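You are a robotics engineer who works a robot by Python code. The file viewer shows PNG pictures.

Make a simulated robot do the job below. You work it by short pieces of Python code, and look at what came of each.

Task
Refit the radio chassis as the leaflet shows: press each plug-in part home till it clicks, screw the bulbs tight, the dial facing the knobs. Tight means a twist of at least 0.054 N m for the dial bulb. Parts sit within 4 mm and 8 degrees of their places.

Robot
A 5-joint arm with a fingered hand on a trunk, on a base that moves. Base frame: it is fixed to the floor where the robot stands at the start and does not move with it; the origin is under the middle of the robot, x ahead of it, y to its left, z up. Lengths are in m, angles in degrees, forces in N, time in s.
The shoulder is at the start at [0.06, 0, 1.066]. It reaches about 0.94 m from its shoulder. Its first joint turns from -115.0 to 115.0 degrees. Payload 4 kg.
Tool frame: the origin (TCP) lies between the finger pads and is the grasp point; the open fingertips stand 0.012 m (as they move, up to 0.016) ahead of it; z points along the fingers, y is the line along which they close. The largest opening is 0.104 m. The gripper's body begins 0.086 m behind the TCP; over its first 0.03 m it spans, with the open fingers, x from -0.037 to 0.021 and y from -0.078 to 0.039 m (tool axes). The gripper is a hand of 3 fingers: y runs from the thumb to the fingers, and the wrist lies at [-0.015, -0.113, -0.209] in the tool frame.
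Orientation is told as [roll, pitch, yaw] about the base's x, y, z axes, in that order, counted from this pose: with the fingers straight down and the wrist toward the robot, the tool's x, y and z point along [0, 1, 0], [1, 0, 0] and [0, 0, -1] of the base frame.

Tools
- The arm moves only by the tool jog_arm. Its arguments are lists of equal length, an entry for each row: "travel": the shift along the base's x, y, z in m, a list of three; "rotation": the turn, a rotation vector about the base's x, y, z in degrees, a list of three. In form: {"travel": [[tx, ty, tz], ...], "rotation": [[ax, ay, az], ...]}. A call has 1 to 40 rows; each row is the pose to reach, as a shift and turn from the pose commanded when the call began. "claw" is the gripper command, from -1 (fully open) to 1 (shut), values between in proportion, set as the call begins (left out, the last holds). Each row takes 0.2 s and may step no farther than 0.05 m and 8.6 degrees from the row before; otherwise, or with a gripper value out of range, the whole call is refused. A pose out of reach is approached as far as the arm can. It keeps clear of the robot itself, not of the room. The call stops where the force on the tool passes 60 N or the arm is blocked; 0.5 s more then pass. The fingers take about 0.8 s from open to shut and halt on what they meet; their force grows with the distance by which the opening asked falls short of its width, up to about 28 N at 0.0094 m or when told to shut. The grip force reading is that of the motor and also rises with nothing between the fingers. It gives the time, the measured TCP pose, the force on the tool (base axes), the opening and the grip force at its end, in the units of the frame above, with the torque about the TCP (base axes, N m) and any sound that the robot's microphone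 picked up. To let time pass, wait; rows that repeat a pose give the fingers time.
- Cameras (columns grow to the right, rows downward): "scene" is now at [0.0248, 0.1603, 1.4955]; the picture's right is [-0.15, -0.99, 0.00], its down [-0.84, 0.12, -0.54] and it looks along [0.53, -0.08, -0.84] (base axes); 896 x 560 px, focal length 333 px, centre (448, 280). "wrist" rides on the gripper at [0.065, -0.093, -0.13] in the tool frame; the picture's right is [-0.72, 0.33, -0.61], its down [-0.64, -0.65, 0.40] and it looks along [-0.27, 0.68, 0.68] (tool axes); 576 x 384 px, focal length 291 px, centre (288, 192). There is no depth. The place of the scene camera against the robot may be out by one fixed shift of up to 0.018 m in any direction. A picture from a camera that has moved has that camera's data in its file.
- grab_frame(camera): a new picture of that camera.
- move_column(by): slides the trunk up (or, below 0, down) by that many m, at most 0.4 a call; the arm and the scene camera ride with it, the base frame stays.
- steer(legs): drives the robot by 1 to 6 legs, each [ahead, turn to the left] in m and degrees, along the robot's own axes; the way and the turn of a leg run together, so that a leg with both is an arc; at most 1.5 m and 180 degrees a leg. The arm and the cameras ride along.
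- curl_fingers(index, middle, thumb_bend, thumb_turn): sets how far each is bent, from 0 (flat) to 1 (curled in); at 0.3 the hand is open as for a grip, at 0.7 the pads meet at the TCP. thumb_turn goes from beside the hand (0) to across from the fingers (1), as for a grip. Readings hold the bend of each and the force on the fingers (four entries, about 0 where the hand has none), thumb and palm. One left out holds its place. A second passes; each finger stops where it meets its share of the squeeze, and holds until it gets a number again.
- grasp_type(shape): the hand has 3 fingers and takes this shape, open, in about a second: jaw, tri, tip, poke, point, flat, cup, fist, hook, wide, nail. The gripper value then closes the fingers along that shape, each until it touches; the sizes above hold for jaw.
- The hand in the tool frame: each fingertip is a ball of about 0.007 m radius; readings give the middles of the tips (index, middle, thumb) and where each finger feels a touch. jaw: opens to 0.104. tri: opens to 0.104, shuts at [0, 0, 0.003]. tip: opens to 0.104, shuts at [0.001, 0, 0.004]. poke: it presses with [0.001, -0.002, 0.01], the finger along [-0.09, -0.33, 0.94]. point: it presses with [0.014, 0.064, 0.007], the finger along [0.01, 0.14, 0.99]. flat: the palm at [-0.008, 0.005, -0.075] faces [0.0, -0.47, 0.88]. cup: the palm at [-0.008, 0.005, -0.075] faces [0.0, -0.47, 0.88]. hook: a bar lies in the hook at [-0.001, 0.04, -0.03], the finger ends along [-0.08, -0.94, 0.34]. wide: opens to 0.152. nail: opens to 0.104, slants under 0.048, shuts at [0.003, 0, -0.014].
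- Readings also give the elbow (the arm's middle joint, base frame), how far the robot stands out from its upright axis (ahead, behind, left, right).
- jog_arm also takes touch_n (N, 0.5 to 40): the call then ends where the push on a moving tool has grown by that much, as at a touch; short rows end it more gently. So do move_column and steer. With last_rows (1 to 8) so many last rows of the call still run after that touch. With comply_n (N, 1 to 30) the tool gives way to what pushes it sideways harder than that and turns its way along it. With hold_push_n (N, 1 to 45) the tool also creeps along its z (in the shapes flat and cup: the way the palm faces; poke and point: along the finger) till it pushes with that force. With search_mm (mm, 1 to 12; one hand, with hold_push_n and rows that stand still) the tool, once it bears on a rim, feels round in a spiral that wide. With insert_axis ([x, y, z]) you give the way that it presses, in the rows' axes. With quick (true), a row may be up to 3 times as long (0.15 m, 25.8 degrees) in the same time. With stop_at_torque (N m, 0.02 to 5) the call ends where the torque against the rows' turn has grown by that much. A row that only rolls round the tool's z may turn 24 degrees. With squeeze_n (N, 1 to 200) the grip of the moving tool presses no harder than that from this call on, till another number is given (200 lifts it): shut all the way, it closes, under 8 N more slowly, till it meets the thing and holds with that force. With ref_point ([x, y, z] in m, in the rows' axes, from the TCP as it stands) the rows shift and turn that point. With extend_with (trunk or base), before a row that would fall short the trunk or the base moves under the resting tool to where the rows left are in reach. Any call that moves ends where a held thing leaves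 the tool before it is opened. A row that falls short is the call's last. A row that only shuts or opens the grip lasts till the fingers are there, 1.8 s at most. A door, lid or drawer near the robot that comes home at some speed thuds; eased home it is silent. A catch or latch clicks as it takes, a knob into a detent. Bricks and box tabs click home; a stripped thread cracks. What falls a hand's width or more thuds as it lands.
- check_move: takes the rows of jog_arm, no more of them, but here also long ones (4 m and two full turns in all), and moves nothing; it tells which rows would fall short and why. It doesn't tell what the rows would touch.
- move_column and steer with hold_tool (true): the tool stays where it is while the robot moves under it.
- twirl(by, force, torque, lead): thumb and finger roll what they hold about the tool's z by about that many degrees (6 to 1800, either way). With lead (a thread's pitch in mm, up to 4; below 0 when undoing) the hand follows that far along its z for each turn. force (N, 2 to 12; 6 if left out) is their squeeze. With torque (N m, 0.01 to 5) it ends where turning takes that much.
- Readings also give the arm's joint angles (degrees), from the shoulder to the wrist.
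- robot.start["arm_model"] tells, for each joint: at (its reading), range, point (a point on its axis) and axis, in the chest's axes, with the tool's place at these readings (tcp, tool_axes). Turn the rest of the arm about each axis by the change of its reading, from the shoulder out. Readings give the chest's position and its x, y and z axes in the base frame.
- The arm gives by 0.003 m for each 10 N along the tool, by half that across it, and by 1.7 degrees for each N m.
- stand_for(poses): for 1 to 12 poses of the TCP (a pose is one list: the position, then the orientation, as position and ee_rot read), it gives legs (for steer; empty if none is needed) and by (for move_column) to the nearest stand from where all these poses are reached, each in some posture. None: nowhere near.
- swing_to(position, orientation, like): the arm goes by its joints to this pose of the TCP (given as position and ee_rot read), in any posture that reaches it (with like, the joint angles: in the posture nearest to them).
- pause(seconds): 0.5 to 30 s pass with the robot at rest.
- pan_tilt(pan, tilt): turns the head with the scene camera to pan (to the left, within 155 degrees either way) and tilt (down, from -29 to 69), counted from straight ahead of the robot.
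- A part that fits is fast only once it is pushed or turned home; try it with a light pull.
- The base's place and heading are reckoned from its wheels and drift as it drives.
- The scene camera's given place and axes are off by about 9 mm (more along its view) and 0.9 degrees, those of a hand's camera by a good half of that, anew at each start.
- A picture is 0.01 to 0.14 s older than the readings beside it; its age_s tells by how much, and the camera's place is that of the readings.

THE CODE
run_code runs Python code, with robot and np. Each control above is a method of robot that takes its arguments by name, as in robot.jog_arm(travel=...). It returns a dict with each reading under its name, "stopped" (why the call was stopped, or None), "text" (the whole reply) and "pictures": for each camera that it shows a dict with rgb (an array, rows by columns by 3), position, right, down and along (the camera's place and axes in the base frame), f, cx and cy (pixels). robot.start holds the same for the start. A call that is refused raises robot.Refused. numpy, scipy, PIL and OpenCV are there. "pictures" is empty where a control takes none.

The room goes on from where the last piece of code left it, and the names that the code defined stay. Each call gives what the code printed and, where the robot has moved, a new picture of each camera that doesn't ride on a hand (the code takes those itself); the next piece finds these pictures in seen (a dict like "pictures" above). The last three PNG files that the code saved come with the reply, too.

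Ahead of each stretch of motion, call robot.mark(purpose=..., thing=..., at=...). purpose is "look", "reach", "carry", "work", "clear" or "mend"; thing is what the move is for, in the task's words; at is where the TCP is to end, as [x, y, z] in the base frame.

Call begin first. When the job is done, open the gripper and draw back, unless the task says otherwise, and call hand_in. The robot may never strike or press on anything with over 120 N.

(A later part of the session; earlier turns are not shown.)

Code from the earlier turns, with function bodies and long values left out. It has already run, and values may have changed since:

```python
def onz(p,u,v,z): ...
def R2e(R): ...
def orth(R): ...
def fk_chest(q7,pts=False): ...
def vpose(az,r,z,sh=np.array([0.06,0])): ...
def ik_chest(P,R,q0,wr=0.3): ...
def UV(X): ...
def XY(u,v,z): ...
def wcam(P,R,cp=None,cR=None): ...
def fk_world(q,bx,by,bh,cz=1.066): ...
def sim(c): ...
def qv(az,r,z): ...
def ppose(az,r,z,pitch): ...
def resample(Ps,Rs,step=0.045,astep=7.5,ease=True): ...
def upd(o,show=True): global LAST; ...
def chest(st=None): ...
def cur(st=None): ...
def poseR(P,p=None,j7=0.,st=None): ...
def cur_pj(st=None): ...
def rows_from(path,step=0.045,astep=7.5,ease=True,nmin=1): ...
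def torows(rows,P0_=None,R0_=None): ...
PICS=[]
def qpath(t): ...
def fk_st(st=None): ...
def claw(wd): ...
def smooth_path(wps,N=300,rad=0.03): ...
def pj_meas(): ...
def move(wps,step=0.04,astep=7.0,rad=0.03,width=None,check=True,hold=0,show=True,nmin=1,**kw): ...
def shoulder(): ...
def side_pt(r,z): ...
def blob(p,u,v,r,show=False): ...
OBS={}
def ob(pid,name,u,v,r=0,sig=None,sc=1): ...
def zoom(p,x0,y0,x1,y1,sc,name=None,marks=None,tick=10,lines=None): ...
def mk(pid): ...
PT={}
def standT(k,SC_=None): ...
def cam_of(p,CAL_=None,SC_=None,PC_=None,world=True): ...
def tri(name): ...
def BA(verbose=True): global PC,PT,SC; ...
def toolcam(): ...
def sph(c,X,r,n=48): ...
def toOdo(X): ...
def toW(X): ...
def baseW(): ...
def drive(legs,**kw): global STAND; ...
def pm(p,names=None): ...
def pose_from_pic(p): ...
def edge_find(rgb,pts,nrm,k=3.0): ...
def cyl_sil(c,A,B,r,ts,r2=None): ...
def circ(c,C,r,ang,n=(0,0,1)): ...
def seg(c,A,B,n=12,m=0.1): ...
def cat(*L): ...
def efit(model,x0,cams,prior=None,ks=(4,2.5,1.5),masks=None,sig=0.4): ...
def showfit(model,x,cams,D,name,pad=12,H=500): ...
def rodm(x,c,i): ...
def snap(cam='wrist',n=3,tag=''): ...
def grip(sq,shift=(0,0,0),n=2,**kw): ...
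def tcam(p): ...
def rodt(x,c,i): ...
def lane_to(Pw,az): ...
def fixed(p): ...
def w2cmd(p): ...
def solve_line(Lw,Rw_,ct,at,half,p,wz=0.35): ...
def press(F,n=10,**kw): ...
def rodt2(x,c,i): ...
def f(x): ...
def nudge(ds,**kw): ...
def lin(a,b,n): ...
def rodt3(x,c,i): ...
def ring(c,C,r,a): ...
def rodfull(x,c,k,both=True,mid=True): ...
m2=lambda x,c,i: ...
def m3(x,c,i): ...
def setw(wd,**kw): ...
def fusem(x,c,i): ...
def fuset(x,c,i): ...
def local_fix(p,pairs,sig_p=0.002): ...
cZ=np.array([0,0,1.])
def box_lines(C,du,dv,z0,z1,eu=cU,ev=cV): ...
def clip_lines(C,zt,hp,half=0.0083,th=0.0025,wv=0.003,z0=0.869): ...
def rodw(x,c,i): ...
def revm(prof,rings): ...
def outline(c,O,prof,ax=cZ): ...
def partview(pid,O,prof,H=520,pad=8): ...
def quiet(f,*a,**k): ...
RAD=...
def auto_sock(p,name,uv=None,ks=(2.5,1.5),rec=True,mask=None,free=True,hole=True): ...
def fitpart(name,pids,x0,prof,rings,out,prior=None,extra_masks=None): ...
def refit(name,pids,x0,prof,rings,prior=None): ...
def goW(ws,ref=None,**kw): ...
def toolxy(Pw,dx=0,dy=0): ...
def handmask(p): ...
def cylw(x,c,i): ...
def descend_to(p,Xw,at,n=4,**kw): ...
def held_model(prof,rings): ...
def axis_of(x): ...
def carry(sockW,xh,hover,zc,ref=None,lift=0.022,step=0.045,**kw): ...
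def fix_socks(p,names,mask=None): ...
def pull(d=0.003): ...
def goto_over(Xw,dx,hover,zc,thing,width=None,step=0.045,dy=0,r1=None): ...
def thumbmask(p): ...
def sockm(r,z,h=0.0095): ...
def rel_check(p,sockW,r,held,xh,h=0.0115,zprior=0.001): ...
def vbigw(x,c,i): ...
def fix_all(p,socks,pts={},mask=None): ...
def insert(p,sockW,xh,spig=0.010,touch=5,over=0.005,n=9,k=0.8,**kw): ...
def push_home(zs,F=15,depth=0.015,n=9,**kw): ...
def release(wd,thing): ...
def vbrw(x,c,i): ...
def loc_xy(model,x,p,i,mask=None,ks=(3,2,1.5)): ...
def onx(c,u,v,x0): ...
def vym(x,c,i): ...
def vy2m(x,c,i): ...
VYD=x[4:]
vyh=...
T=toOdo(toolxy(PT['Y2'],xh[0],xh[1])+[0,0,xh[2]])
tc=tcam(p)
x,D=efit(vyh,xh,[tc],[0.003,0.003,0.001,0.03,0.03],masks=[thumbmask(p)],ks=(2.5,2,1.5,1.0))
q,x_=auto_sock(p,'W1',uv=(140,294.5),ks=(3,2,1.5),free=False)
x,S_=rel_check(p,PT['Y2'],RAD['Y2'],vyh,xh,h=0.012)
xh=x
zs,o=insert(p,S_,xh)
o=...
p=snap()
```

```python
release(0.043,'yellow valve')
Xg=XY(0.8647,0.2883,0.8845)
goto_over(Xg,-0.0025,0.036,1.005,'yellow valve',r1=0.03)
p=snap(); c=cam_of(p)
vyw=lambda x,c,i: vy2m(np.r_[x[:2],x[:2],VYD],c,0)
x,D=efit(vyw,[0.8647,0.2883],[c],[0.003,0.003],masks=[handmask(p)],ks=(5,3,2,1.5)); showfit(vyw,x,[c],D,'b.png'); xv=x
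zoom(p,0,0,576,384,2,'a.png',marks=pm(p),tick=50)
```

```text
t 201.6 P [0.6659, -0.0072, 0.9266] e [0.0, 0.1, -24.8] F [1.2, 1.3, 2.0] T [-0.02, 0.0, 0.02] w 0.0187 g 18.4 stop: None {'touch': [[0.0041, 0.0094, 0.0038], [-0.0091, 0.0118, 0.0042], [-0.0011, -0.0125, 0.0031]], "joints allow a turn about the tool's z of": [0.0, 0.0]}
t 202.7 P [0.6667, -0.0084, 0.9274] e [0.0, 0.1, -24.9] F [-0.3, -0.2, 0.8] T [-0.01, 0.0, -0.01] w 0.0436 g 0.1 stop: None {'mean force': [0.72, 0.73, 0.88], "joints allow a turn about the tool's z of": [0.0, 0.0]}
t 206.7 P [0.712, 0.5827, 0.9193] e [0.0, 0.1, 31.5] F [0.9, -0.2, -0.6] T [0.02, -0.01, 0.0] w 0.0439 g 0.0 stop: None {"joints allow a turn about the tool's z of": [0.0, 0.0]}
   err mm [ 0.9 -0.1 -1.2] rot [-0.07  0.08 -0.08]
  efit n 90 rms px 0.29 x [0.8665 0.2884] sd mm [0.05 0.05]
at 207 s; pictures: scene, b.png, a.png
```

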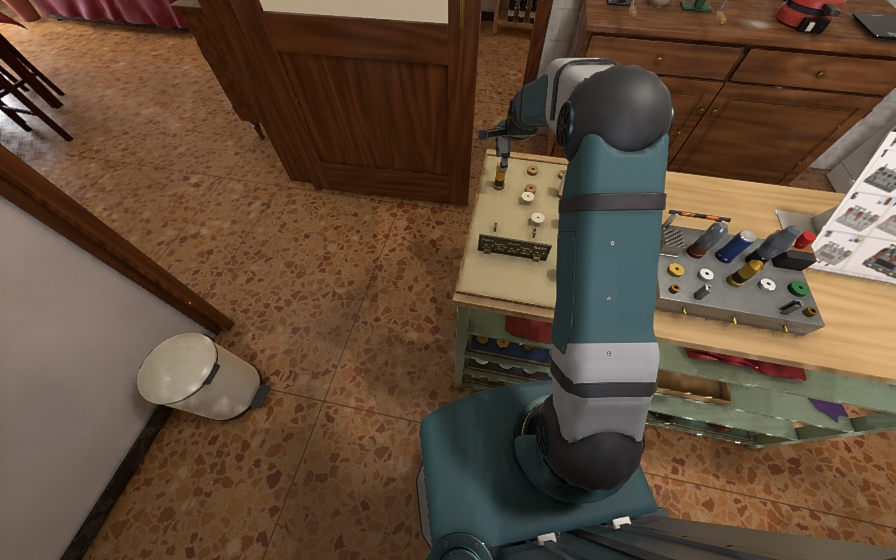

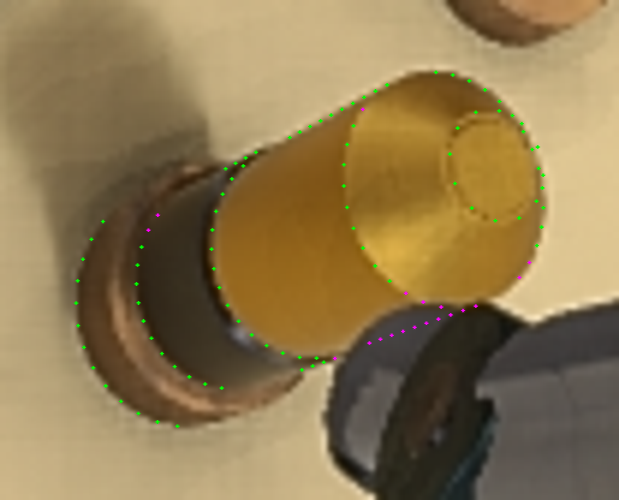

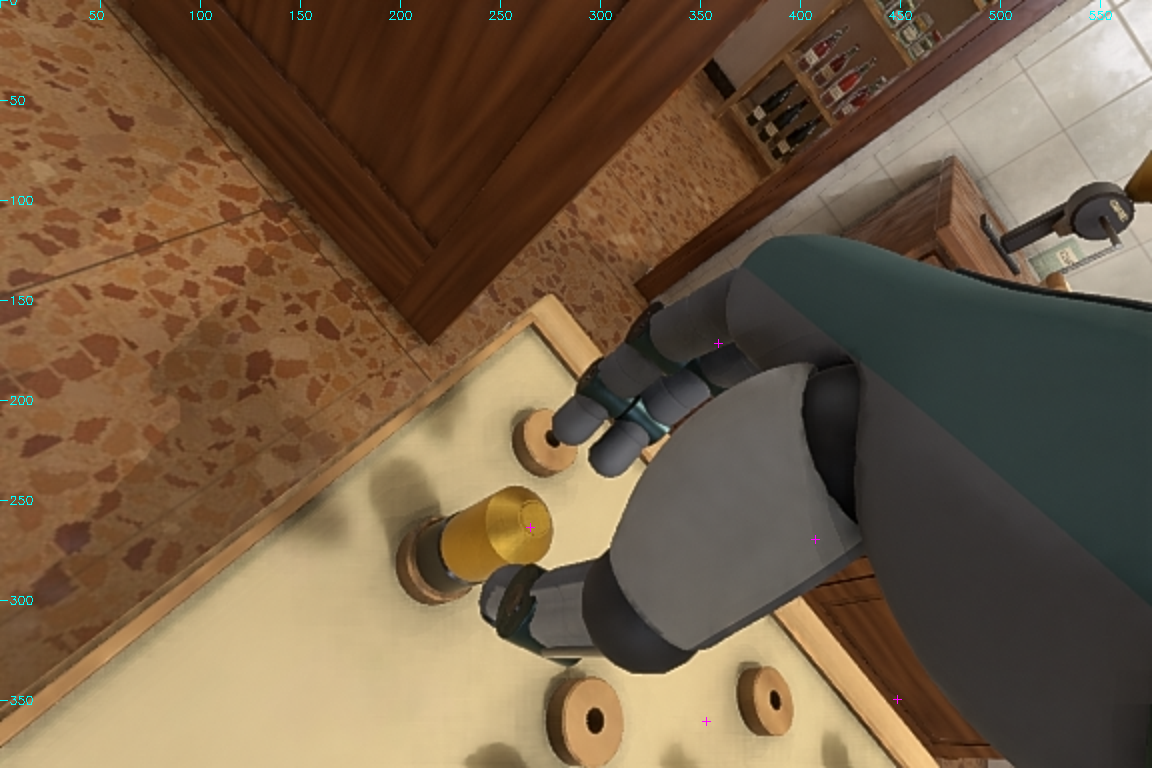

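```python
descend_to(p,XY(xv[0],xv[1],0.8805),(-0.0025,0,0.0035))
o=grip(18,n=1)
p=snap(); tc=tcam(p)
xh,D=efit(vyh,[-0.003,0,0.046,0,0],[tc],[0.003,0.003,0.001,0.03,0.03],masks=[thumbmask(p)],ks=(3,2,1.5,1.0))
if o['grip_force']>8 and 0.014<o['width']<0.028 and abs(xh[0]+0.003)<0.003:
    T=toOdo(toolxy(PT['Y1'],xh[0],xh[1])+[0,0,xh[2]])
    robot.mark(purpose='carry',thing='yellow valve',at=T.tolist())
    carry(PT['Y1'],xh,0.019,0.995)
    p=snap(); tc=tcam(p)
    xh,D=efit(vyh,xh,[tc],[0.003,0.003,0.001,0.03,0.03],masks=[thumbmask(p)],ks=(2.5,2,1.5,1.0))
showfit(vyh,xh,[tc],D,'b.png')
zoom(p,0,0,576,384,2,'a.png',marks=pm(p),tick=50)
```

```text
go mm [  2.1   0.2 -34.6]
t 208.0 P [0.7127, 0.5838, 0.885] e [0.0, 0.0, 31.5] F [-0.5, -0.5, -0.1] T [-0.01, -0.01, 0.02] w 0.0439 g 0.0 stop: None {"joints allow a turn about the tool's z of": [0.0, 0.0]}
t 209.8 P [0.7128, 0.5837, 0.8849] e [0.0, 0.0, 31.5] F [-0.4, -0.1, -0.1] T [0.02, 0.01, -0.02] w 0.0204 g 11.7 stop: None {'mean force': [0.09, 0.1, 0.01], 'touch': [[0.0041, 0.0118, 0.003], [-0.0089, 0.0109, 0.0047], [0.0002, -0.0119, 0.0034]], "joints allow a turn about the tool's z of": [0.0, 0.0]}
   fingers [5.6, 4.5, 0.1, 0.1, 10.5, 0.1] [[0.0061, 0.0157, 0.0032], [-0.0119, 0.0168, 0.0038], [-0.0008, -0.0169, 0.0033]] {'touch': [[0.0041, 0.0118, 0.003], [-0.0089, 0.0109, 0.0047], [0.0002, -0.0119, 0.0034]]}
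  efit n 55 rms px 0.24 x [-0.0015 -0.0001  0.0448 -0.0122  0.0028] sd mm [0.18 0.28 0.6  3.09 4.39]
t 210.8 P [0.7132, 0.5836, 0.9076] e [0.0, 0.0, 31.5] F [1.2, -0.5, 0.0] T [-0.02, 0.01, 0.0] w 0.0208 g 12.5 stop: None {'touch': [[0.0039, 0.012, 0.0037], [-0.0095, 0.0121, 0.004], [0.0003, -0.0115, 0.0021]], "joints allow a turn about the tool's z of": [0.0, 0.0]}
t 214.1 P [0.6255, 0.1079, 0.9475] e [0.0, 0.1, -14.6] F [-0.1, -0.2, -1.4] T [-0.01, -0.02, 0.01] w 0.0191 g 17.4 stop: None {'touch': [[0.0045, 0.0122, 0.0028], [-0.0094, 0.0116, 0.0041], [0.0002, -0.0121, 0.0037]], "joints allow a turn about the tool's z of": [0.0, 0.0]}
   err mm [ 0.5 -0.1  0.8] rot [ 0.02  0.1  -0.05]
  efit n 50 rms px 0.28 x [-0.001  -0.0006  0.0436 -0.0217 -0.0096] sd mm [0.19 0.28 0.62 4.04 6.22]
at 214 s; pictures: scene, b.png, a.png
```

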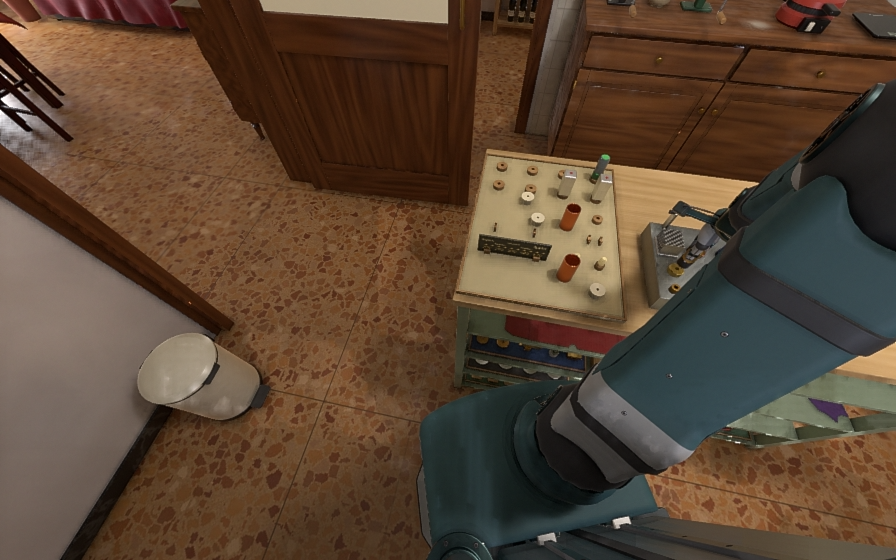

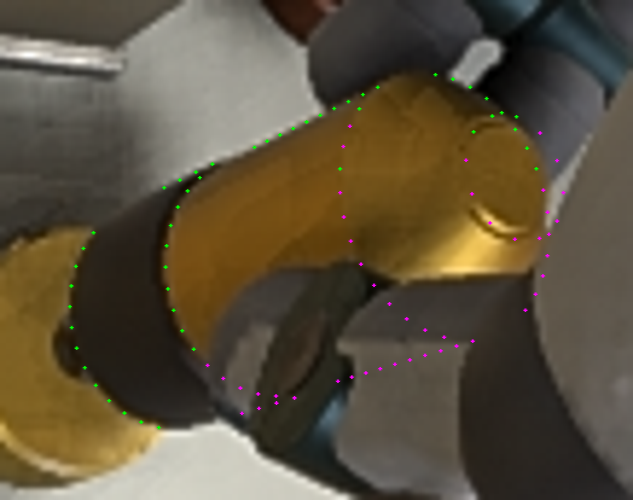

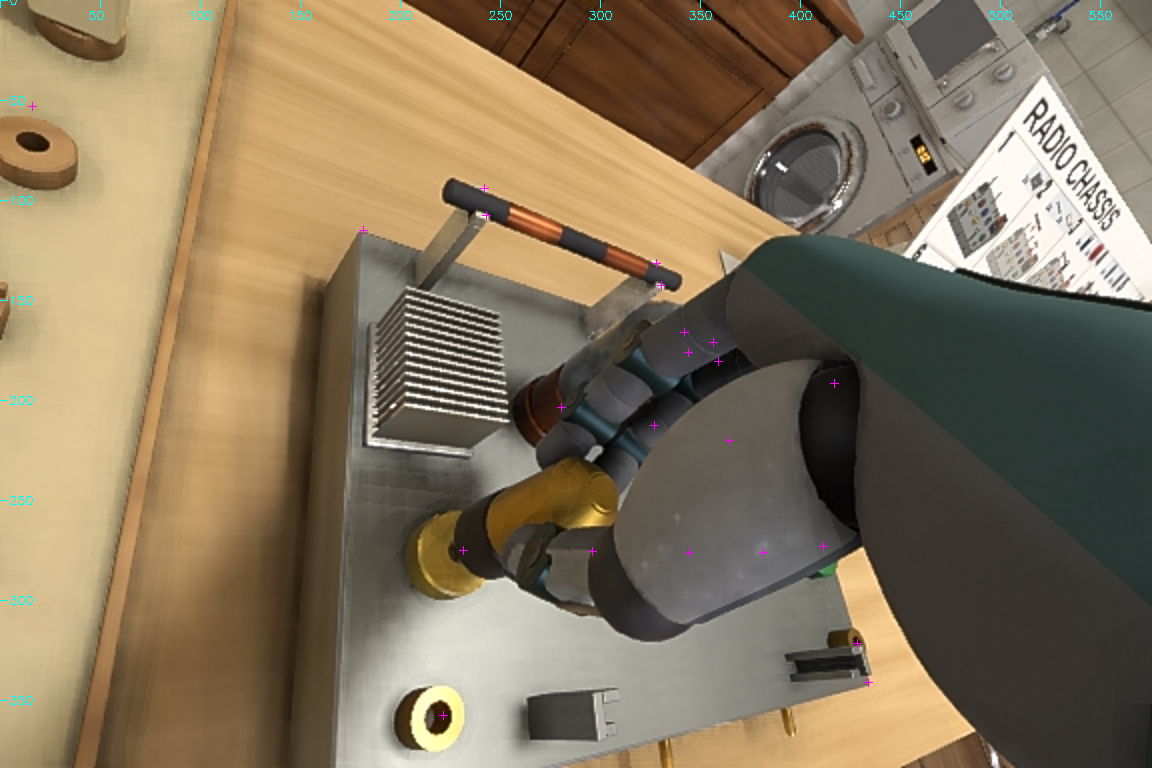

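```python
q,x_=auto_sock(p,'L1',uv=(218.3,358.5),ks=(3,2,1.5),free=False)
zoom(p,160,90,260,140,8,'b.png',marks=pm(p),tick=10)
local_fix(p,[(PT['L1'],q),(PT['cBL'],(180.3,116.2)),(PT['pLn'],(240.7,107.2))],0.0015)
for k in ['L1','cBL','pLn']: pass
ob(p['id'],'cBL',180.3,116.2,sig=0.6); ob(p['id'],'pLn',240.7,107.2,sig=0.6)
x,S_=rel_check(p,PT['Y1'],RAD['Y1'],vyh,np.r_[-0.0015,-0.0001,0.0448,-0.012,0],h=0.012)
print(UV(S_-PT['Y1'])*1000)
```

```text
77 L1 n 45 uv [219.3 358.8] d mm [-0.2  1.6] r [4.57 9.05]
  local fix mm [ 0.2463 -1.3389  0.6866] res [-0.1 -0.1 -0.4 -0.6  0.5  0.6]
  efit n 49 rms px 0.36 x [-0.0012 -0.0002  0.0444 -0.0235 -0.0049] sd mm [0.16 0.22 0.44 4.11 5.43]
  efit n 32 rms px 0.31 x [0.6214 0.1001] sd mm [0.08 0.09]
  socket-bottom mm [ -0.2   1.4 -19.9] socket-tip [-0.4  1.3 -9.9] lean [-1.1 -0.8]
[-0.167   0.5167  0.    ]
at 214 s; pictures: b.png, a.png
```

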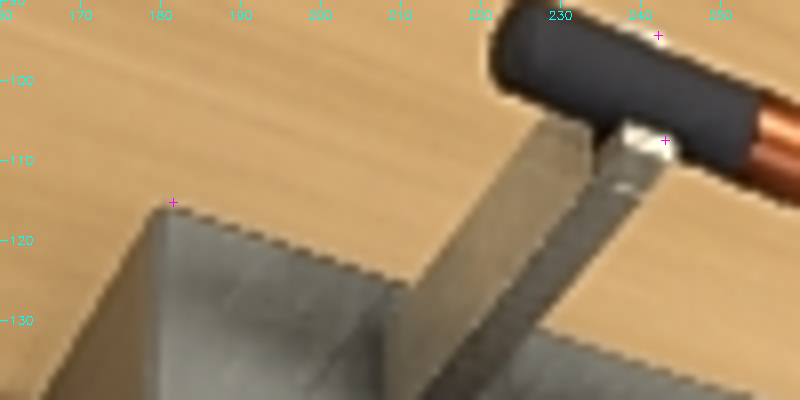

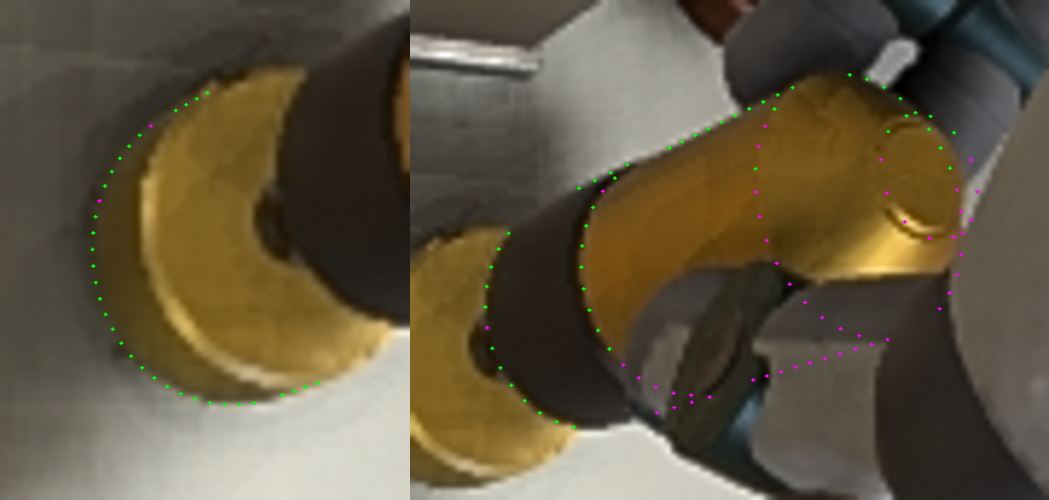

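```python
xh=x.copy(); xh[3]=-0.015; xh[0]=-0.0015
robot.mark(purpose='work',thing='yellow valve',at=(cur()[0]-[0,0,0.02]).tolist())
zs,o=insert(p,S_,xh)
if not o.get('heard') and cur()[0][2]-zs<0.0062:
    o=push_home(zs,13,0.013)
p=snap(); zoom(p,170,190,370,330,5,'a.png')
```

```text
tip lateral mm [-0.1  1.6] down -19.9 lean [-0.8 -0.4] p,j7 [53.2 -1. ]
t 216.4 P [0.6249, 0.11, 0.9325] e [-0.6, 0.3, -13.4] F [-0.1, 0.6, 0.6] T [0.0, -0.01, 0.01] w 0.0192 g 17.8 stop: stopped in row 9: the force on the tool changed by as much as was asked; the commanded pose now lies on the row's line, as far along as the tool got {'touch': [[0.0042, 0.0109, 0.0031], [-0.01, 0.0117, 0.0029], [0.0, -0.0117, 0.003]], "joints allow a turn about the tool's z of": [0.0, 0.0], 'stopped in row 9': "the force on the tool changed by as much as was asked; the commanded pose now lies on the row's line, as far along as the tool got"}
  left to seat mm 5.9 [9.3, 8.2, 0.0, 0.1, 16.8, 0.0] HEARD None
t 219.0 P [0.6252, 0.1098, 0.9264] e [-0.6, 0.1, -13.4] F [0.4, -0.4, 3.5] T [-0.02, 0.02, 0.04] w 0.0199 g 18.6 stop: stopped in row 9: the force on the tool changed by as much as was asked; the commanded pose now lies on the row's line, as far along as the tool got {'touch': [[0.0043, 0.0118, 0.0028], [-0.0101, 0.0123, 0.0027], [-0.0014, -0.0119, 0.0037]], "joints allow a turn about the tool's z of": [0.0, 0.0], 'heard': 'snap', 'stopped in row 9': "the force on the tool changed by as much as was asked; the commanded pose now lies on the row's line, as far along as the tool got"}
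  left to seat mm -0.2 [9.8, 8.0, 0.0, 0.0, 16.8, 0.0] HEARD snap
at 219 s; pictures: scene, a.png
```

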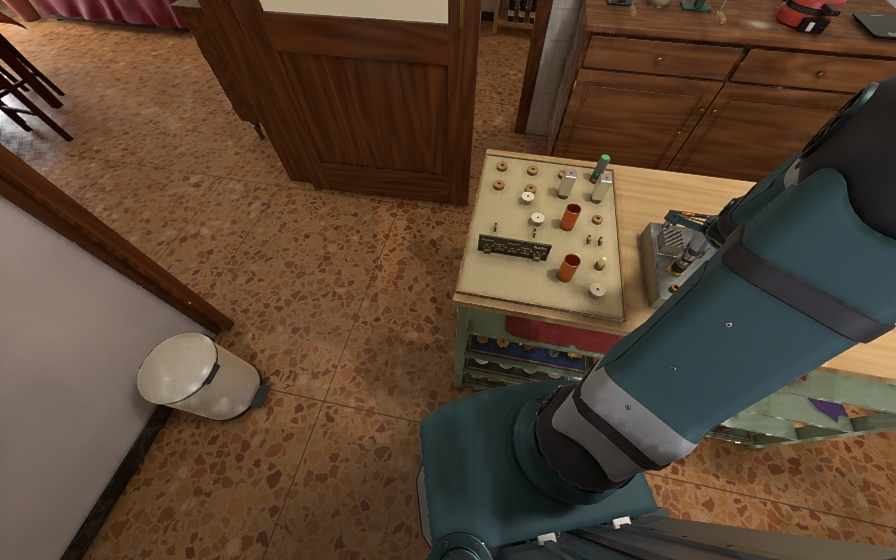

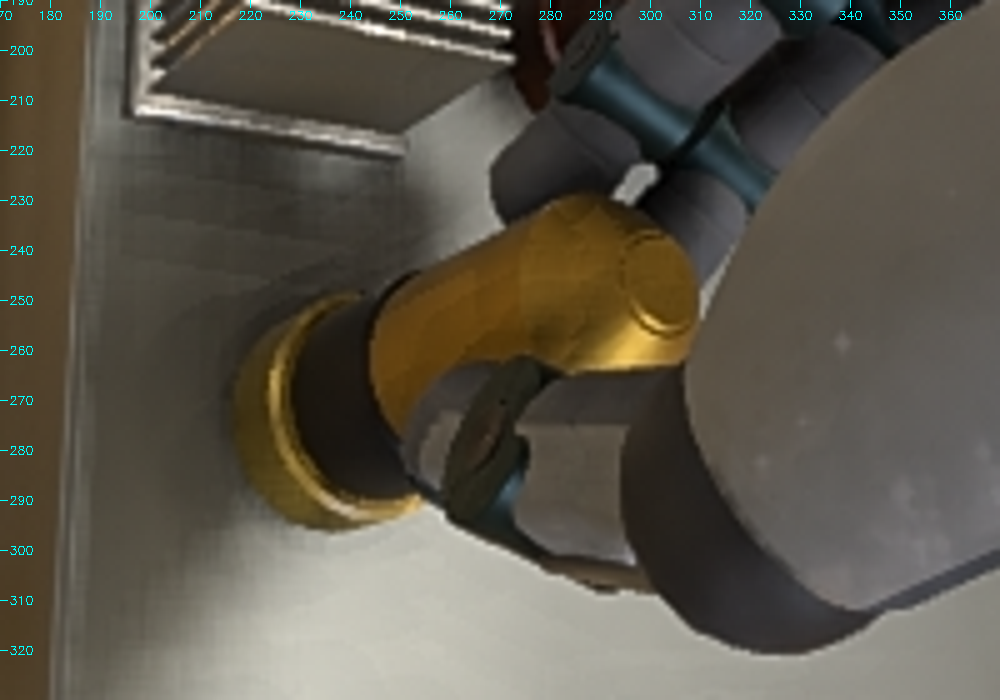

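```python
release(0.043,'yellow valve')
Xg=PT['S1'].copy(); Xg[2]=0.890
goto_over(Xg,-0.0025,0.034,0.985,'orange shield',r1=0.022,width=0.056)
p=snap(); c=cam_of(p)
zoom(p,0,0,576,384,2,'a.png',marks=pm(p),tick=50)
zoom(p,180,210,310,330,7,'b.png',marks=pm(p),tick=10)
```

```text
t 220.1 P [0.6245, 0.1113, 0.9264] e [-0.7, 0.2, -13.4] F [0.3, 0.0, 0.4] T [0.02, -0.01, -0.01] w 0.0431 g 0.0 stop: None {'mean force': [0.24, -0.32, 1.17], "joints allow a turn about the tool's z of": [0.0, 0.0]}
t 222.6 P [0.6679, 0.3633, 0.923] e [-0.1, 0.2, 14.3] F [0.3, 0.2, 0.0] T [-0.01, -0.01, -0.02] w 0.0539 g 0.1 stop: None {"joints allow a turn about the tool's z of": [0.0, 0.0]}
   err mm [ 0.4 -1.8 -1. ] rot [-0.15  0.17  0.08]
at 223 s; pictures: scene, a.png, b.png
```

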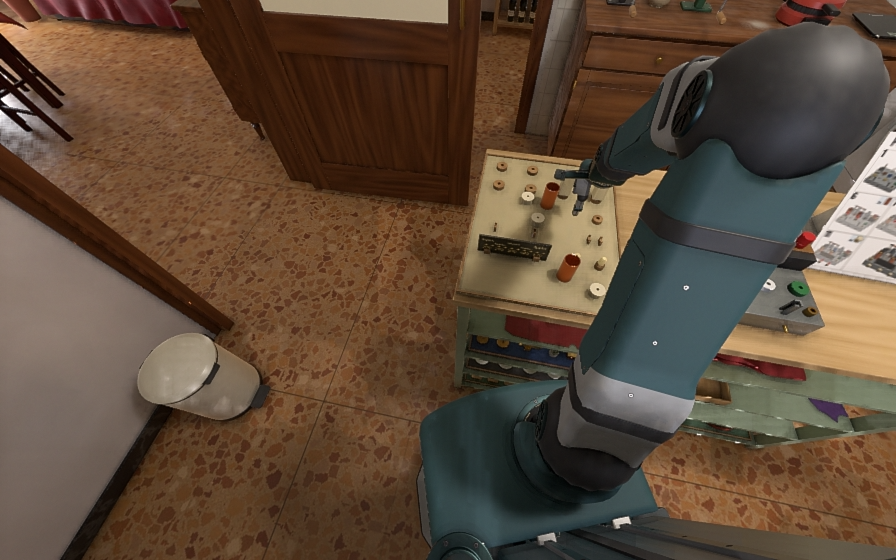

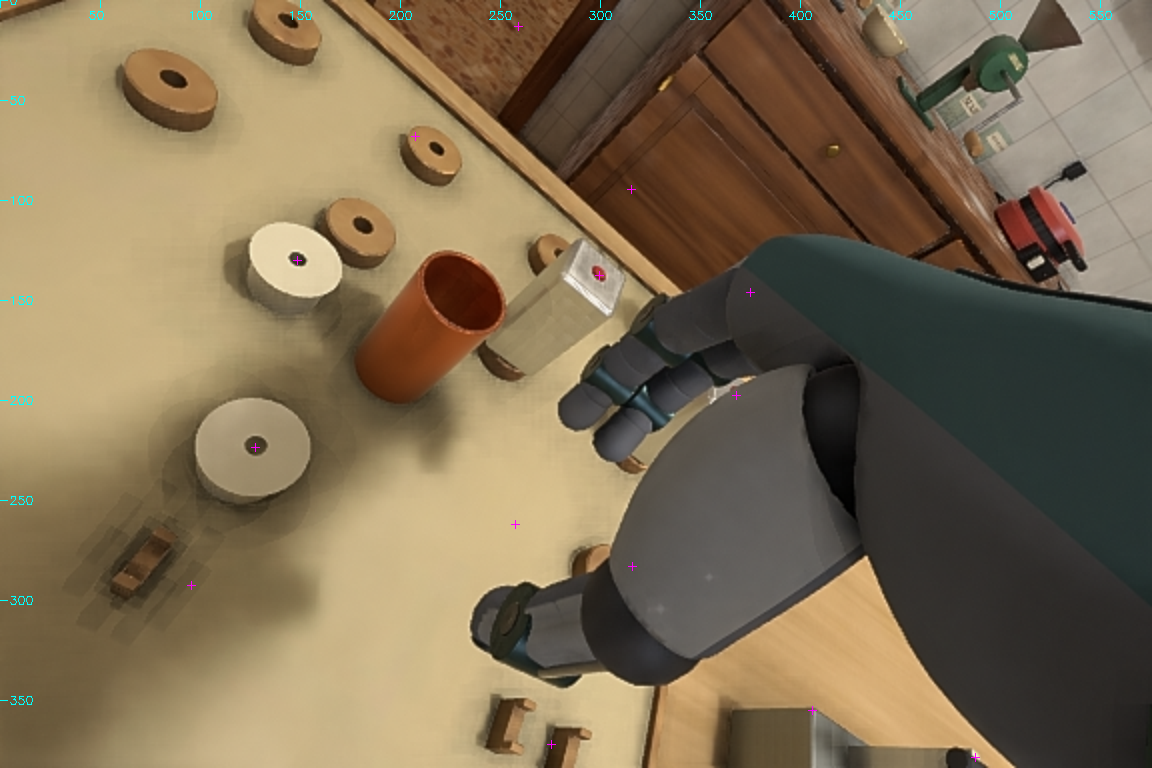

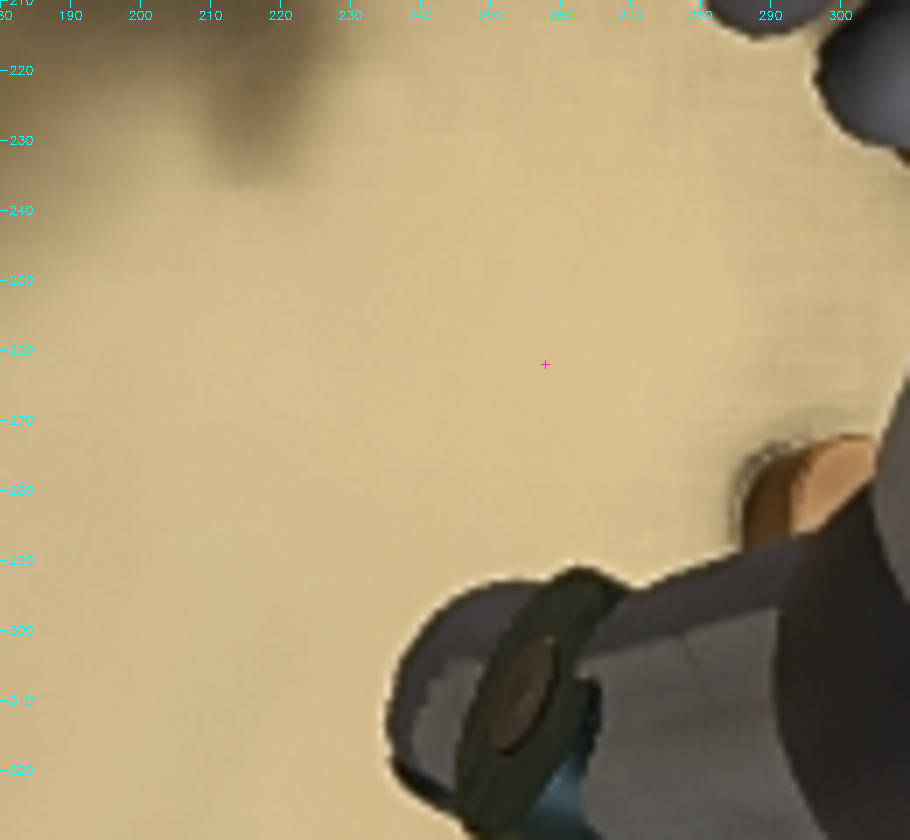

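```python
pts=dict(K1=(149.0,129.3),K2=(128.2,222.8),C1=(299.6,136.4),cBL=(406.8,354.7))
for n,uv in pts.items(): ob(p['id'],n,*uv,sig=0.6)
local_fix(p,[(PT[n],uv) for n,uv in pts.items()]); c=cam_of(p)
Xs=onz(c,232,146.5,0.8957); print(UV(Xs), UV(onz(c,198,181,0.8268)))
def shm(x,c,i):
    O=XY(x[0],x[1],0); zb,zt,ro,ri=x[2:6]
    return cat(cyl_sil(c,O+cZ*zb,O+cZ*zt,ro,np.linspace(0.05,0.95,14)),circ(c,O+cZ*zb,ro,np.arange(-70,71,10)),circ(c,O+cZ*zt,ro,np.arange(110,251,10)),circ(c,O+cZ*zt,ri,np.arange(-70,71,10)))
x,D=efit(shm,np.r_[UV(Xs)[:2],0.8268,0.8957,0.018,0.0165],[c],[0.004,0.004,0.0005,0.003,0.001,0.001],masks=[handmask(p)],ks=(4,3,2,1.2)); showfit(shm,x,[c],D,'b.png',H=700); SH=x
ps=snap('scene'); zoom(ps,460,150,640,310,6,'a.png',marks=pm(ps))
```

```text
local fix mm [-0.2702 -0.2954 -0.757 ] res [ 0.1  0.  -0.3 -0.1  0.3  0.2 -0.1 -0.1]
[0.814  0.1512 0.8957] [0.8202 0.1515 0.8268]
  efit n 73 rms px 0.33 x [0.8172 0.151  0.8269 0.8921 0.0177 0.0155] sd mm [0.38 0.08 0.49 0.44 0.09 0.15]
at 223 s; pictures: b.png, a.png
```

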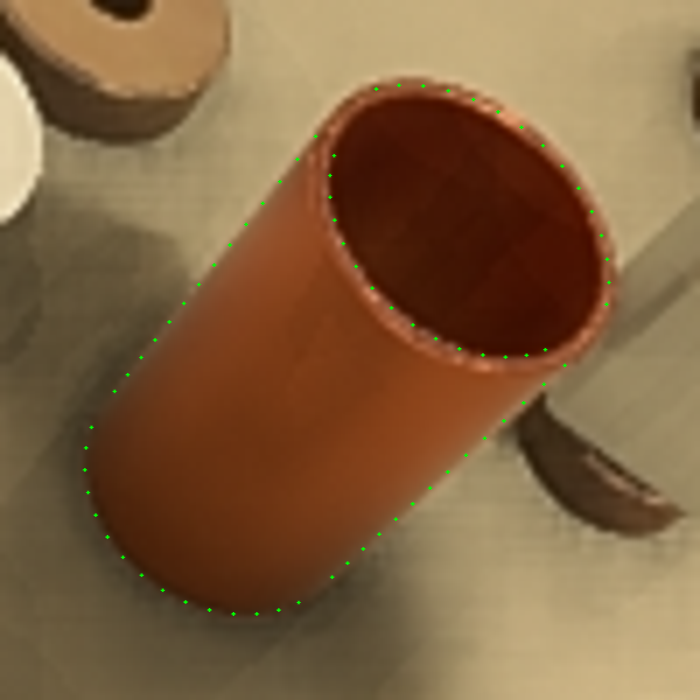

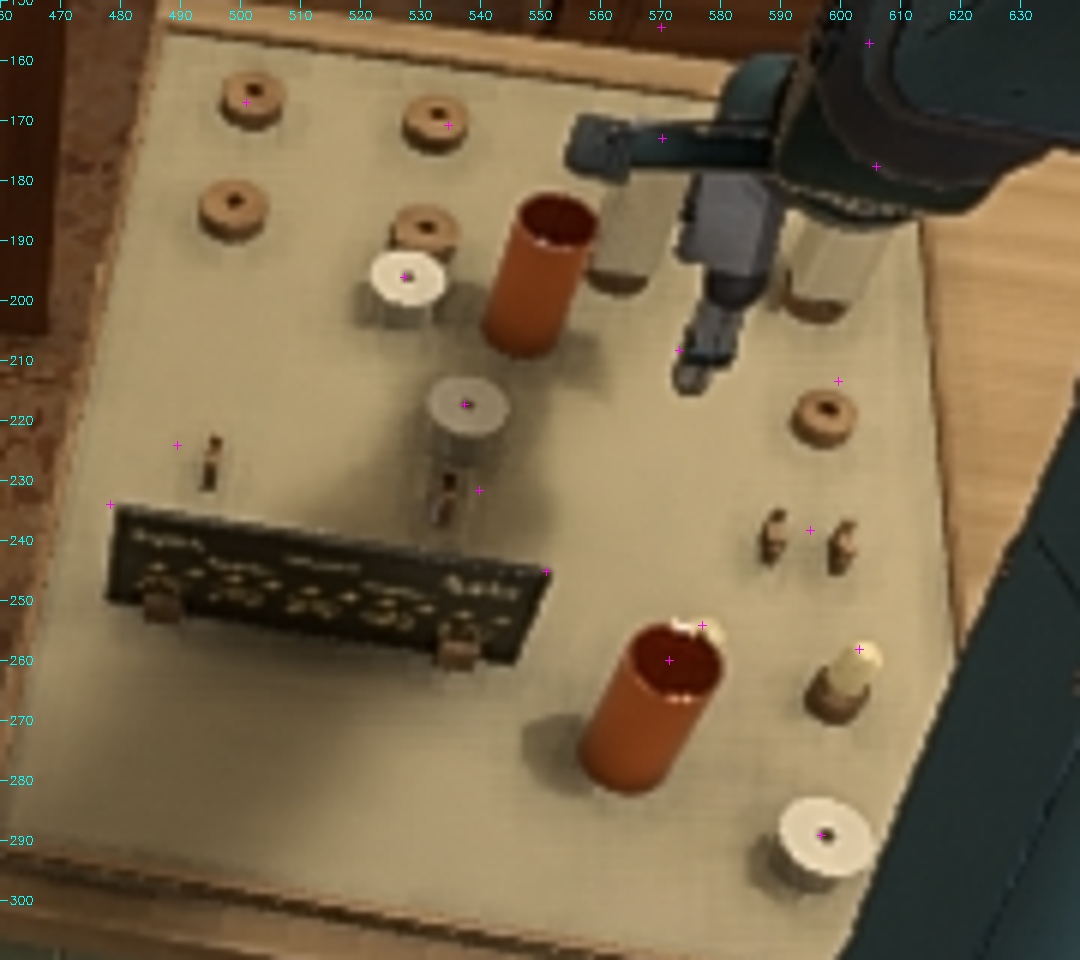

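```python
for k in list(OBS):
    if k[1]=='S1' and k[0]>=p['id']: del OBS[k]
Xg=XY(SH[0],SH[1],0.889)
T=w2cmd(p)[0](toolxy(Xg,-0.0025,0)); P_,R_=cur()
robot.mark(purpose='reach',thing='orange shield',at=T.tolist())
H=T+[0,0,0.032]; M=(P_+H)/2; M[2]=0.936
move([M,H],rad=[0.04],step=0.03)
p=snap(); c=cam_of(p)
x,D=efit(shm,SH,[c],[0.004,0.004,0.0005,0.003,0.001,0.001],masks=[handmask(p)],ks=(4,3,2,1.2)); showfit(shm,x,[c],D,'b.png',H=700)
zoom(p,0,0,576,384,2,'a.png',marks=pm(p),tick=50)
```

```text
t 224.2 P [0.7167, 0.4391, 0.9223] e [0.0, 0.3, 20.0] F [0.2, -0.1, 0.6] T [0.0, -0.02, 0.0] w 0.0539 g 0.0 stop: None {"joints allow a turn about the tool's z of": [0.0, 0.0]}
   err mm [1.6 1.  0.5] rot [-0.11  0.29  0.23]
  efit n 58 rms px 0.27 x [0.8179 0.1527 0.8269 0.8899 0.0178 0.0151] sd mm [0.23 0.19 0.49 0.5  0.1  0.14]
at 224 s; pictures: scene, b.png, a.png
```

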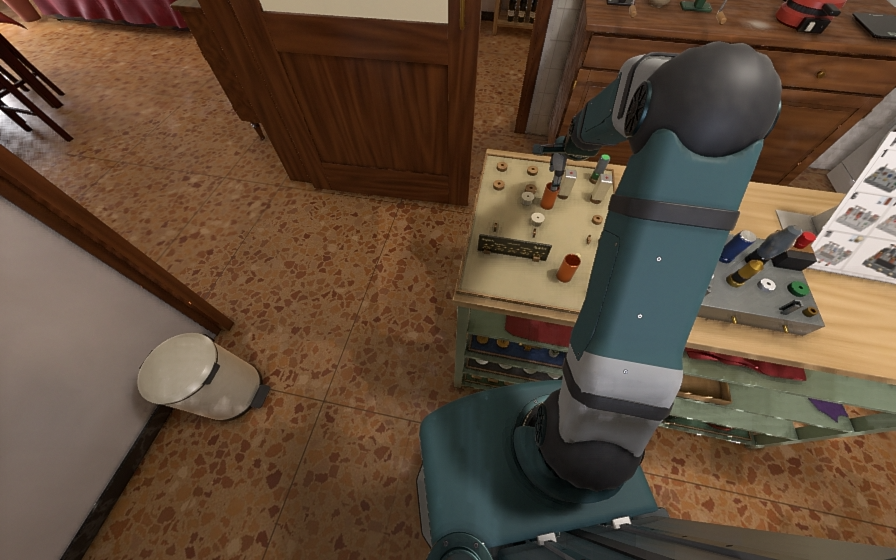

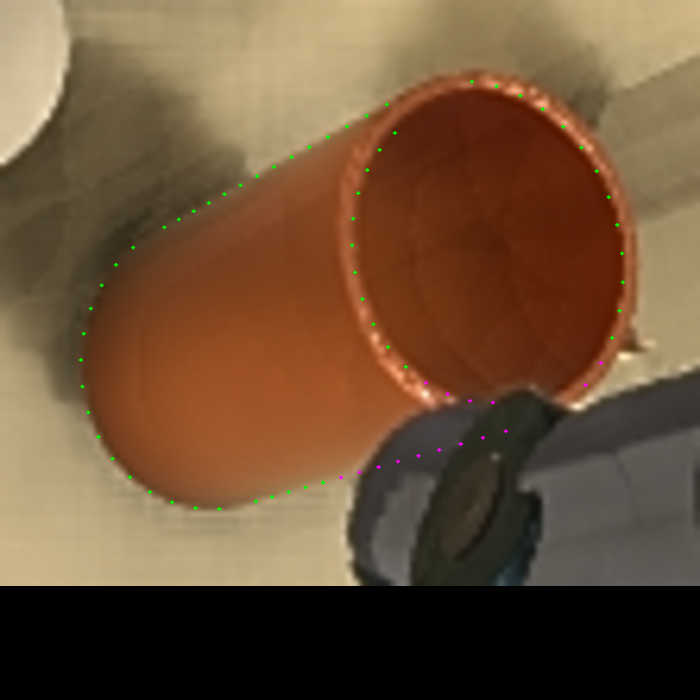

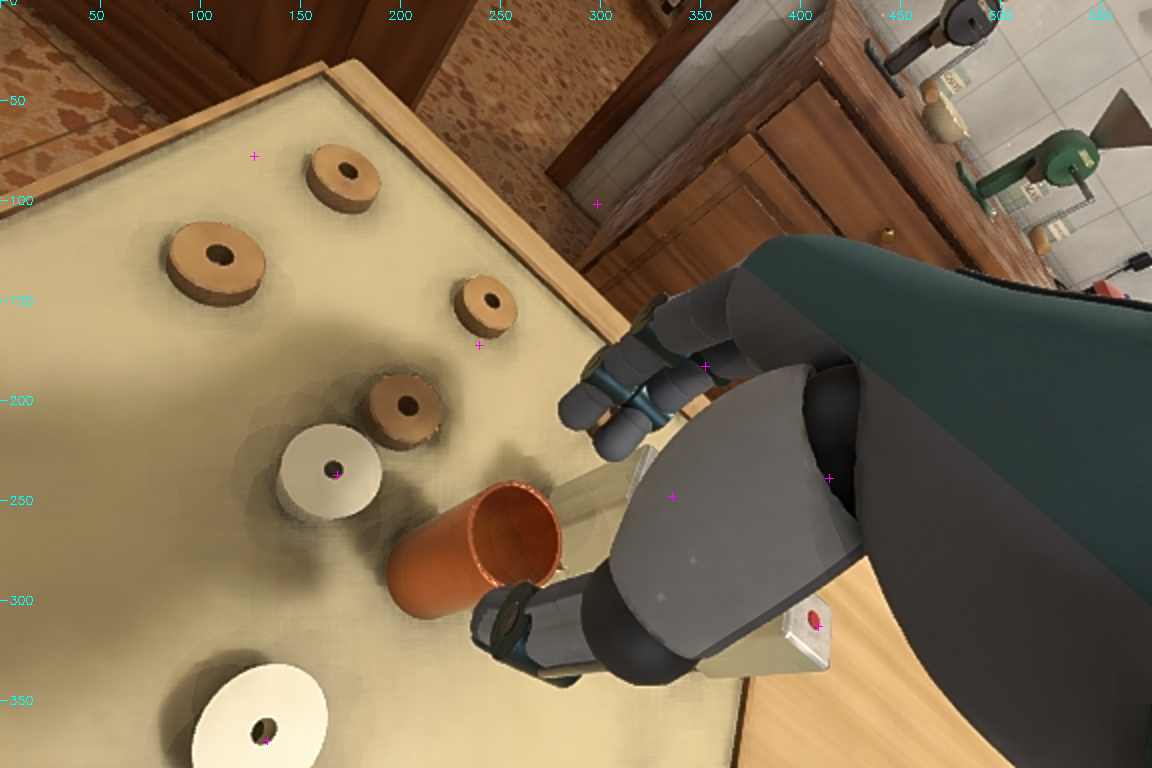

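```python
pts=dict(K1=(166.9,234.9),K2=(132.2,365.6),C2=(407.0,309.8))
for n,uv in pts.items(): ob(p['id'],n,*uv,sig=0.6)
local_fix(p,[(PT[n],uv) for n,uv in pts.items()]); c=cam_of(p)
def shm(x,c,i):
    O=XY(x[0],x[1],0); zb,zt,ro,ri=x[2:6]
    return cat(cyl_sil(c,O+cZ*zb,O+cZ*zt,ro,np.linspace(0.05,0.95,14)),circ(c,O+cZ*zb,ro,np.arange(-70,71,10)),circ(c,O+cZ*zt,ri,np.arange(0,360,12)))
pp=[PICS[p['id']-2],p]; print([q['id'] for q in pp]); cs=[cam_of(q) for q in pp]
x,D=efit(shm,[0.817,0.151,0.8268,0.8935,0.018,0.0158],cs,[0.004,0.004,0.0005,0.003,0.001,0.001],masks=[handmask(q) for q in pp],ks=(2.5,2,1.5,1.0)); showfit(shm,x,cs,D,'b.png',H=600); SH=x
y,im,n=loc_xy(shm,SH,p,0,ks=(1.5,1.0))
```

```text
local fix mm [-1.5166 -2.1152  0.8264] res [ 0.2 -0.4 -0.1 -0.1 -0.1  0.6]
[79, 81]
  efit n 130 rms px 0.25 x [0.816  0.151  0.8285 0.8941 0.0176 0.016 ] sd mm [0.12 0.06 0.27 0.17 0.05 0.05]
  efit n 56 rms px 0.20 x [0.8159 0.151 ] sd mm [0.07 0.06]
at 224 s; pictures: b.png
```

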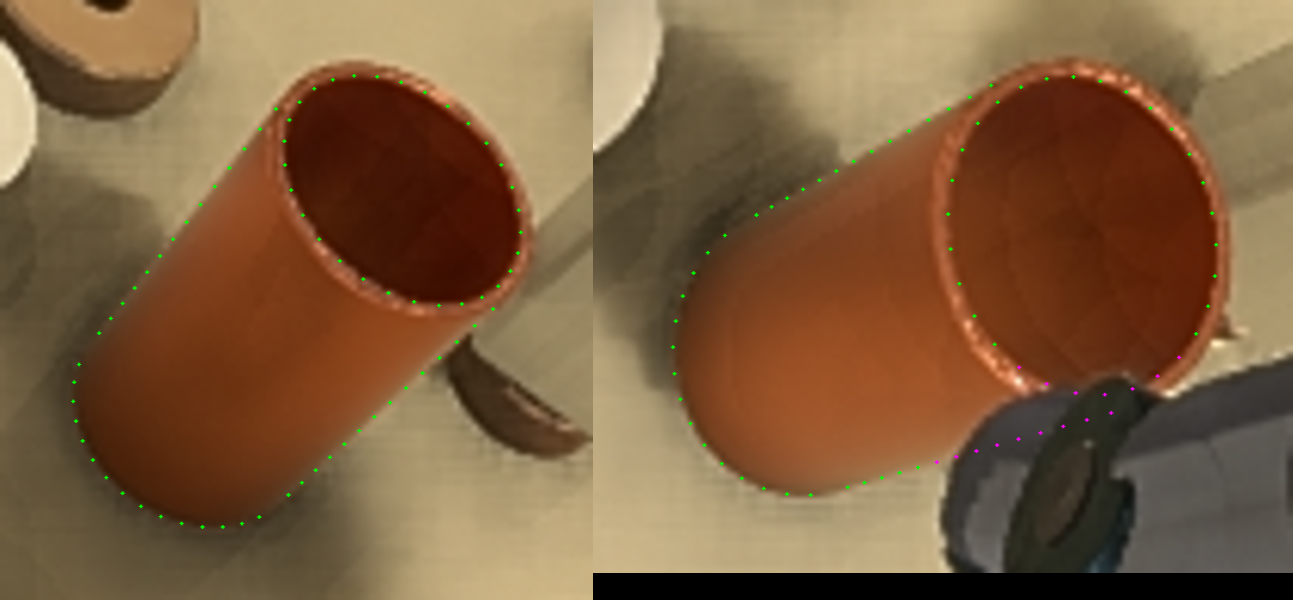

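```python
descend_to(p,XY(y[0],y[1],0.8855),(-0.0025,0,0.0035))
o=grip(18,n=1)
p=snap(); tc=tcam(p)
LS=0.0665
shh=held_model([(0.0,LS,0.0177,0.0177,14)],[(0.0,0.0177,np.arange(-70,71,10)),(LS,0.016,np.arange(0,360,12))])
xh,D=efit(shh,[-0.0025,0,0.0615,0,0],[tc],[0.003,0.003,0.0015,0.03,0.03],masks=[thumbmask(p)],ks=(3,2,1.5,1.0)); showfit(shh,xh,[tc],D,'b.png')
print(fixed(p)[0][2]-0.8275)
```

```text
go mm [ -2.1  -0.5 -32.9]
t 225.5 P [0.7142, 0.4379, 0.8899] e [0.0, 0.2, 19.9] F [-0.9, 0.0, -0.6] T [0.01, 0.02, 0.01] w 0.0539 g 0.1 stop: None {"joints allow a turn about the tool's z of": [0.0, 0.0]}
t 227.0 P [0.7145, 0.4379, 0.8896] e [0.0, 0.2, 19.9] F [0.4, 0.4, 0.8] T [-0.02, 0.0, 0.02] w 0.0314 g 0.1 stop: None {'mean force': [-0.03, 0.16, -0.17], 'touch': [[0.0022, 0.0127, 0.0039], None, None], "joints allow a turn about the tool's z of": [0.0, 0.0]}
   fingers [0.4, 0.0, 0.0, 0.0, 0.3, 0.1] [[0.0063, 0.0191, 0.0042], [-0.011, 0.0215, 0.0036], [0.0006, -0.028, 0.0032]] {'touch': [[0.0022, 0.0127, 0.0039], None, None]}
  efit n 42 rms px 0.23 x [-0.0028 -0.001   0.0612  0.0031 -0.0444] sd mm [0.19 0.26 0.63 2.42 4.2 ]
0.06122052662732225
at 227 s; pictures: scene, b.png
```

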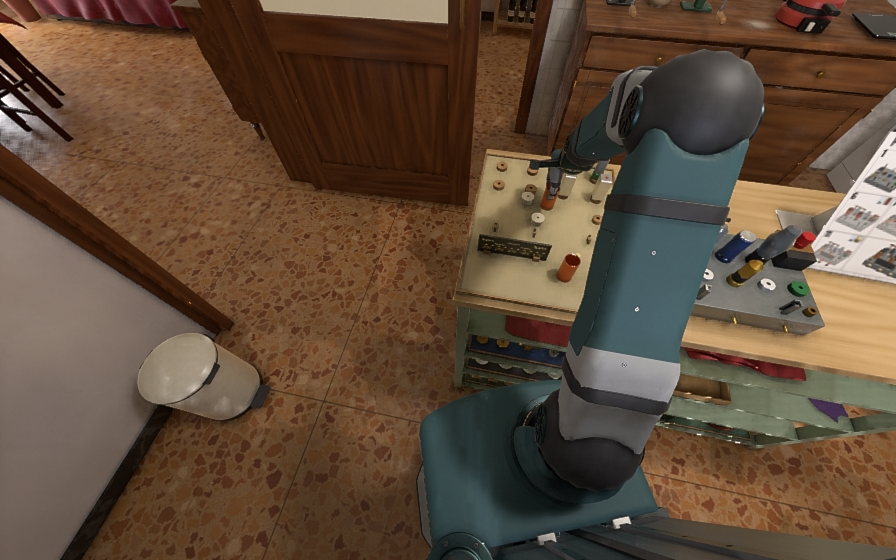

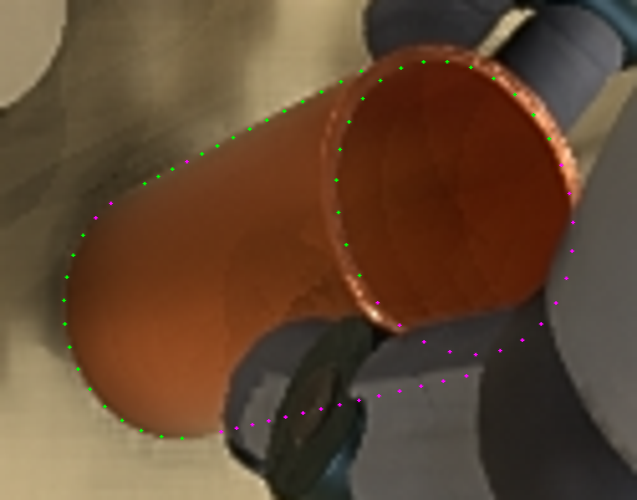

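```python
o=robot.grab_frame(camera='wrist'); print(o['text'])
p=snap(); tc=tcam(p)
xh,D=efit(shh,xh,[tc],[0.003,0.003,0.0015,0.05,0.05],masks=[thumbmask(p)],ks=(3,2,1.5,1.0)); showfit(shh,xh,[tc],D,'b.png')
```

```text
taken
  efit n 43 rms px 0.23 x [-0.0027 -0.0011  0.0608  0.0043 -0.0477] sd mm [0.19 0.26 0.64 2.43 4.28]
at 227 s; pictures: b.png
```

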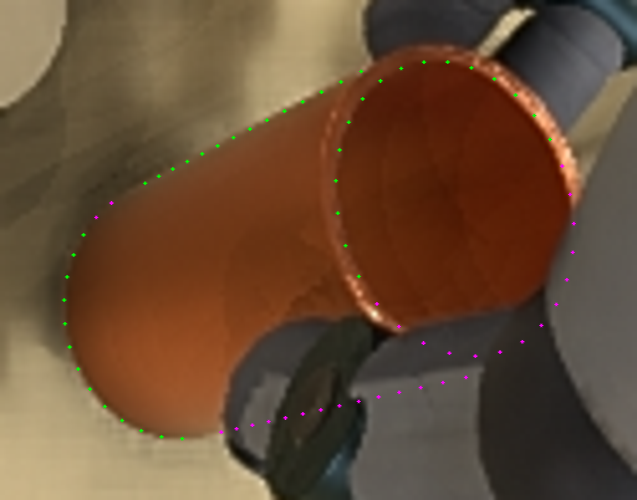

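```python
o=grip(18,n=1)
p=snap(); tc=tcam(p)
xh,D=efit(shh,xh,[tc],[0.003,0.003,0.0015,0.05,0.05],masks=[thumbmask(p)],ks=(3,2,1.5,1.0)); showfit(shh,xh,[tc],D,'b.png')
```

```text
t 227.7 P [0.7144, 0.4379, 0.8896] e [0.0, 0.2, 19.9] F [0.0, -0.2, -0.3] T [-0.01, -0.01, -0.02] w 0.0273 g 12.4 stop: None {'mean force': [0.04, 0.12, 0.09], 'touch': [[0.0034, 0.0121, 0.0042], [-0.0097, 0.0138, 0.0035], [-0.0017, -0.0193, 0.003]], "joints allow a turn about the tool's z of": [0.0, 0.0]}
   fingers [5.5, 2.7, 0.1, 0.0, 8.3, 0.0] [[0.0066, 0.0162, 0.0052], [-0.0108, 0.0205, 0.0039], [0.0002, -0.0251, 0.0035]] {'touch': [[0.0034, 0.0121, 0.0042], [-0.0097, 0.0138, 0.0035], [-0.0017, -0.0193, 0.003]]}
  efit n 42 rms px 0.26 x [-0.0036 -0.0034  0.0587  0.0072 -0.048 ] sd mm [0.21 0.25 0.69 2.59 5.06]
at 228 s; pictures: scene, b.png
```

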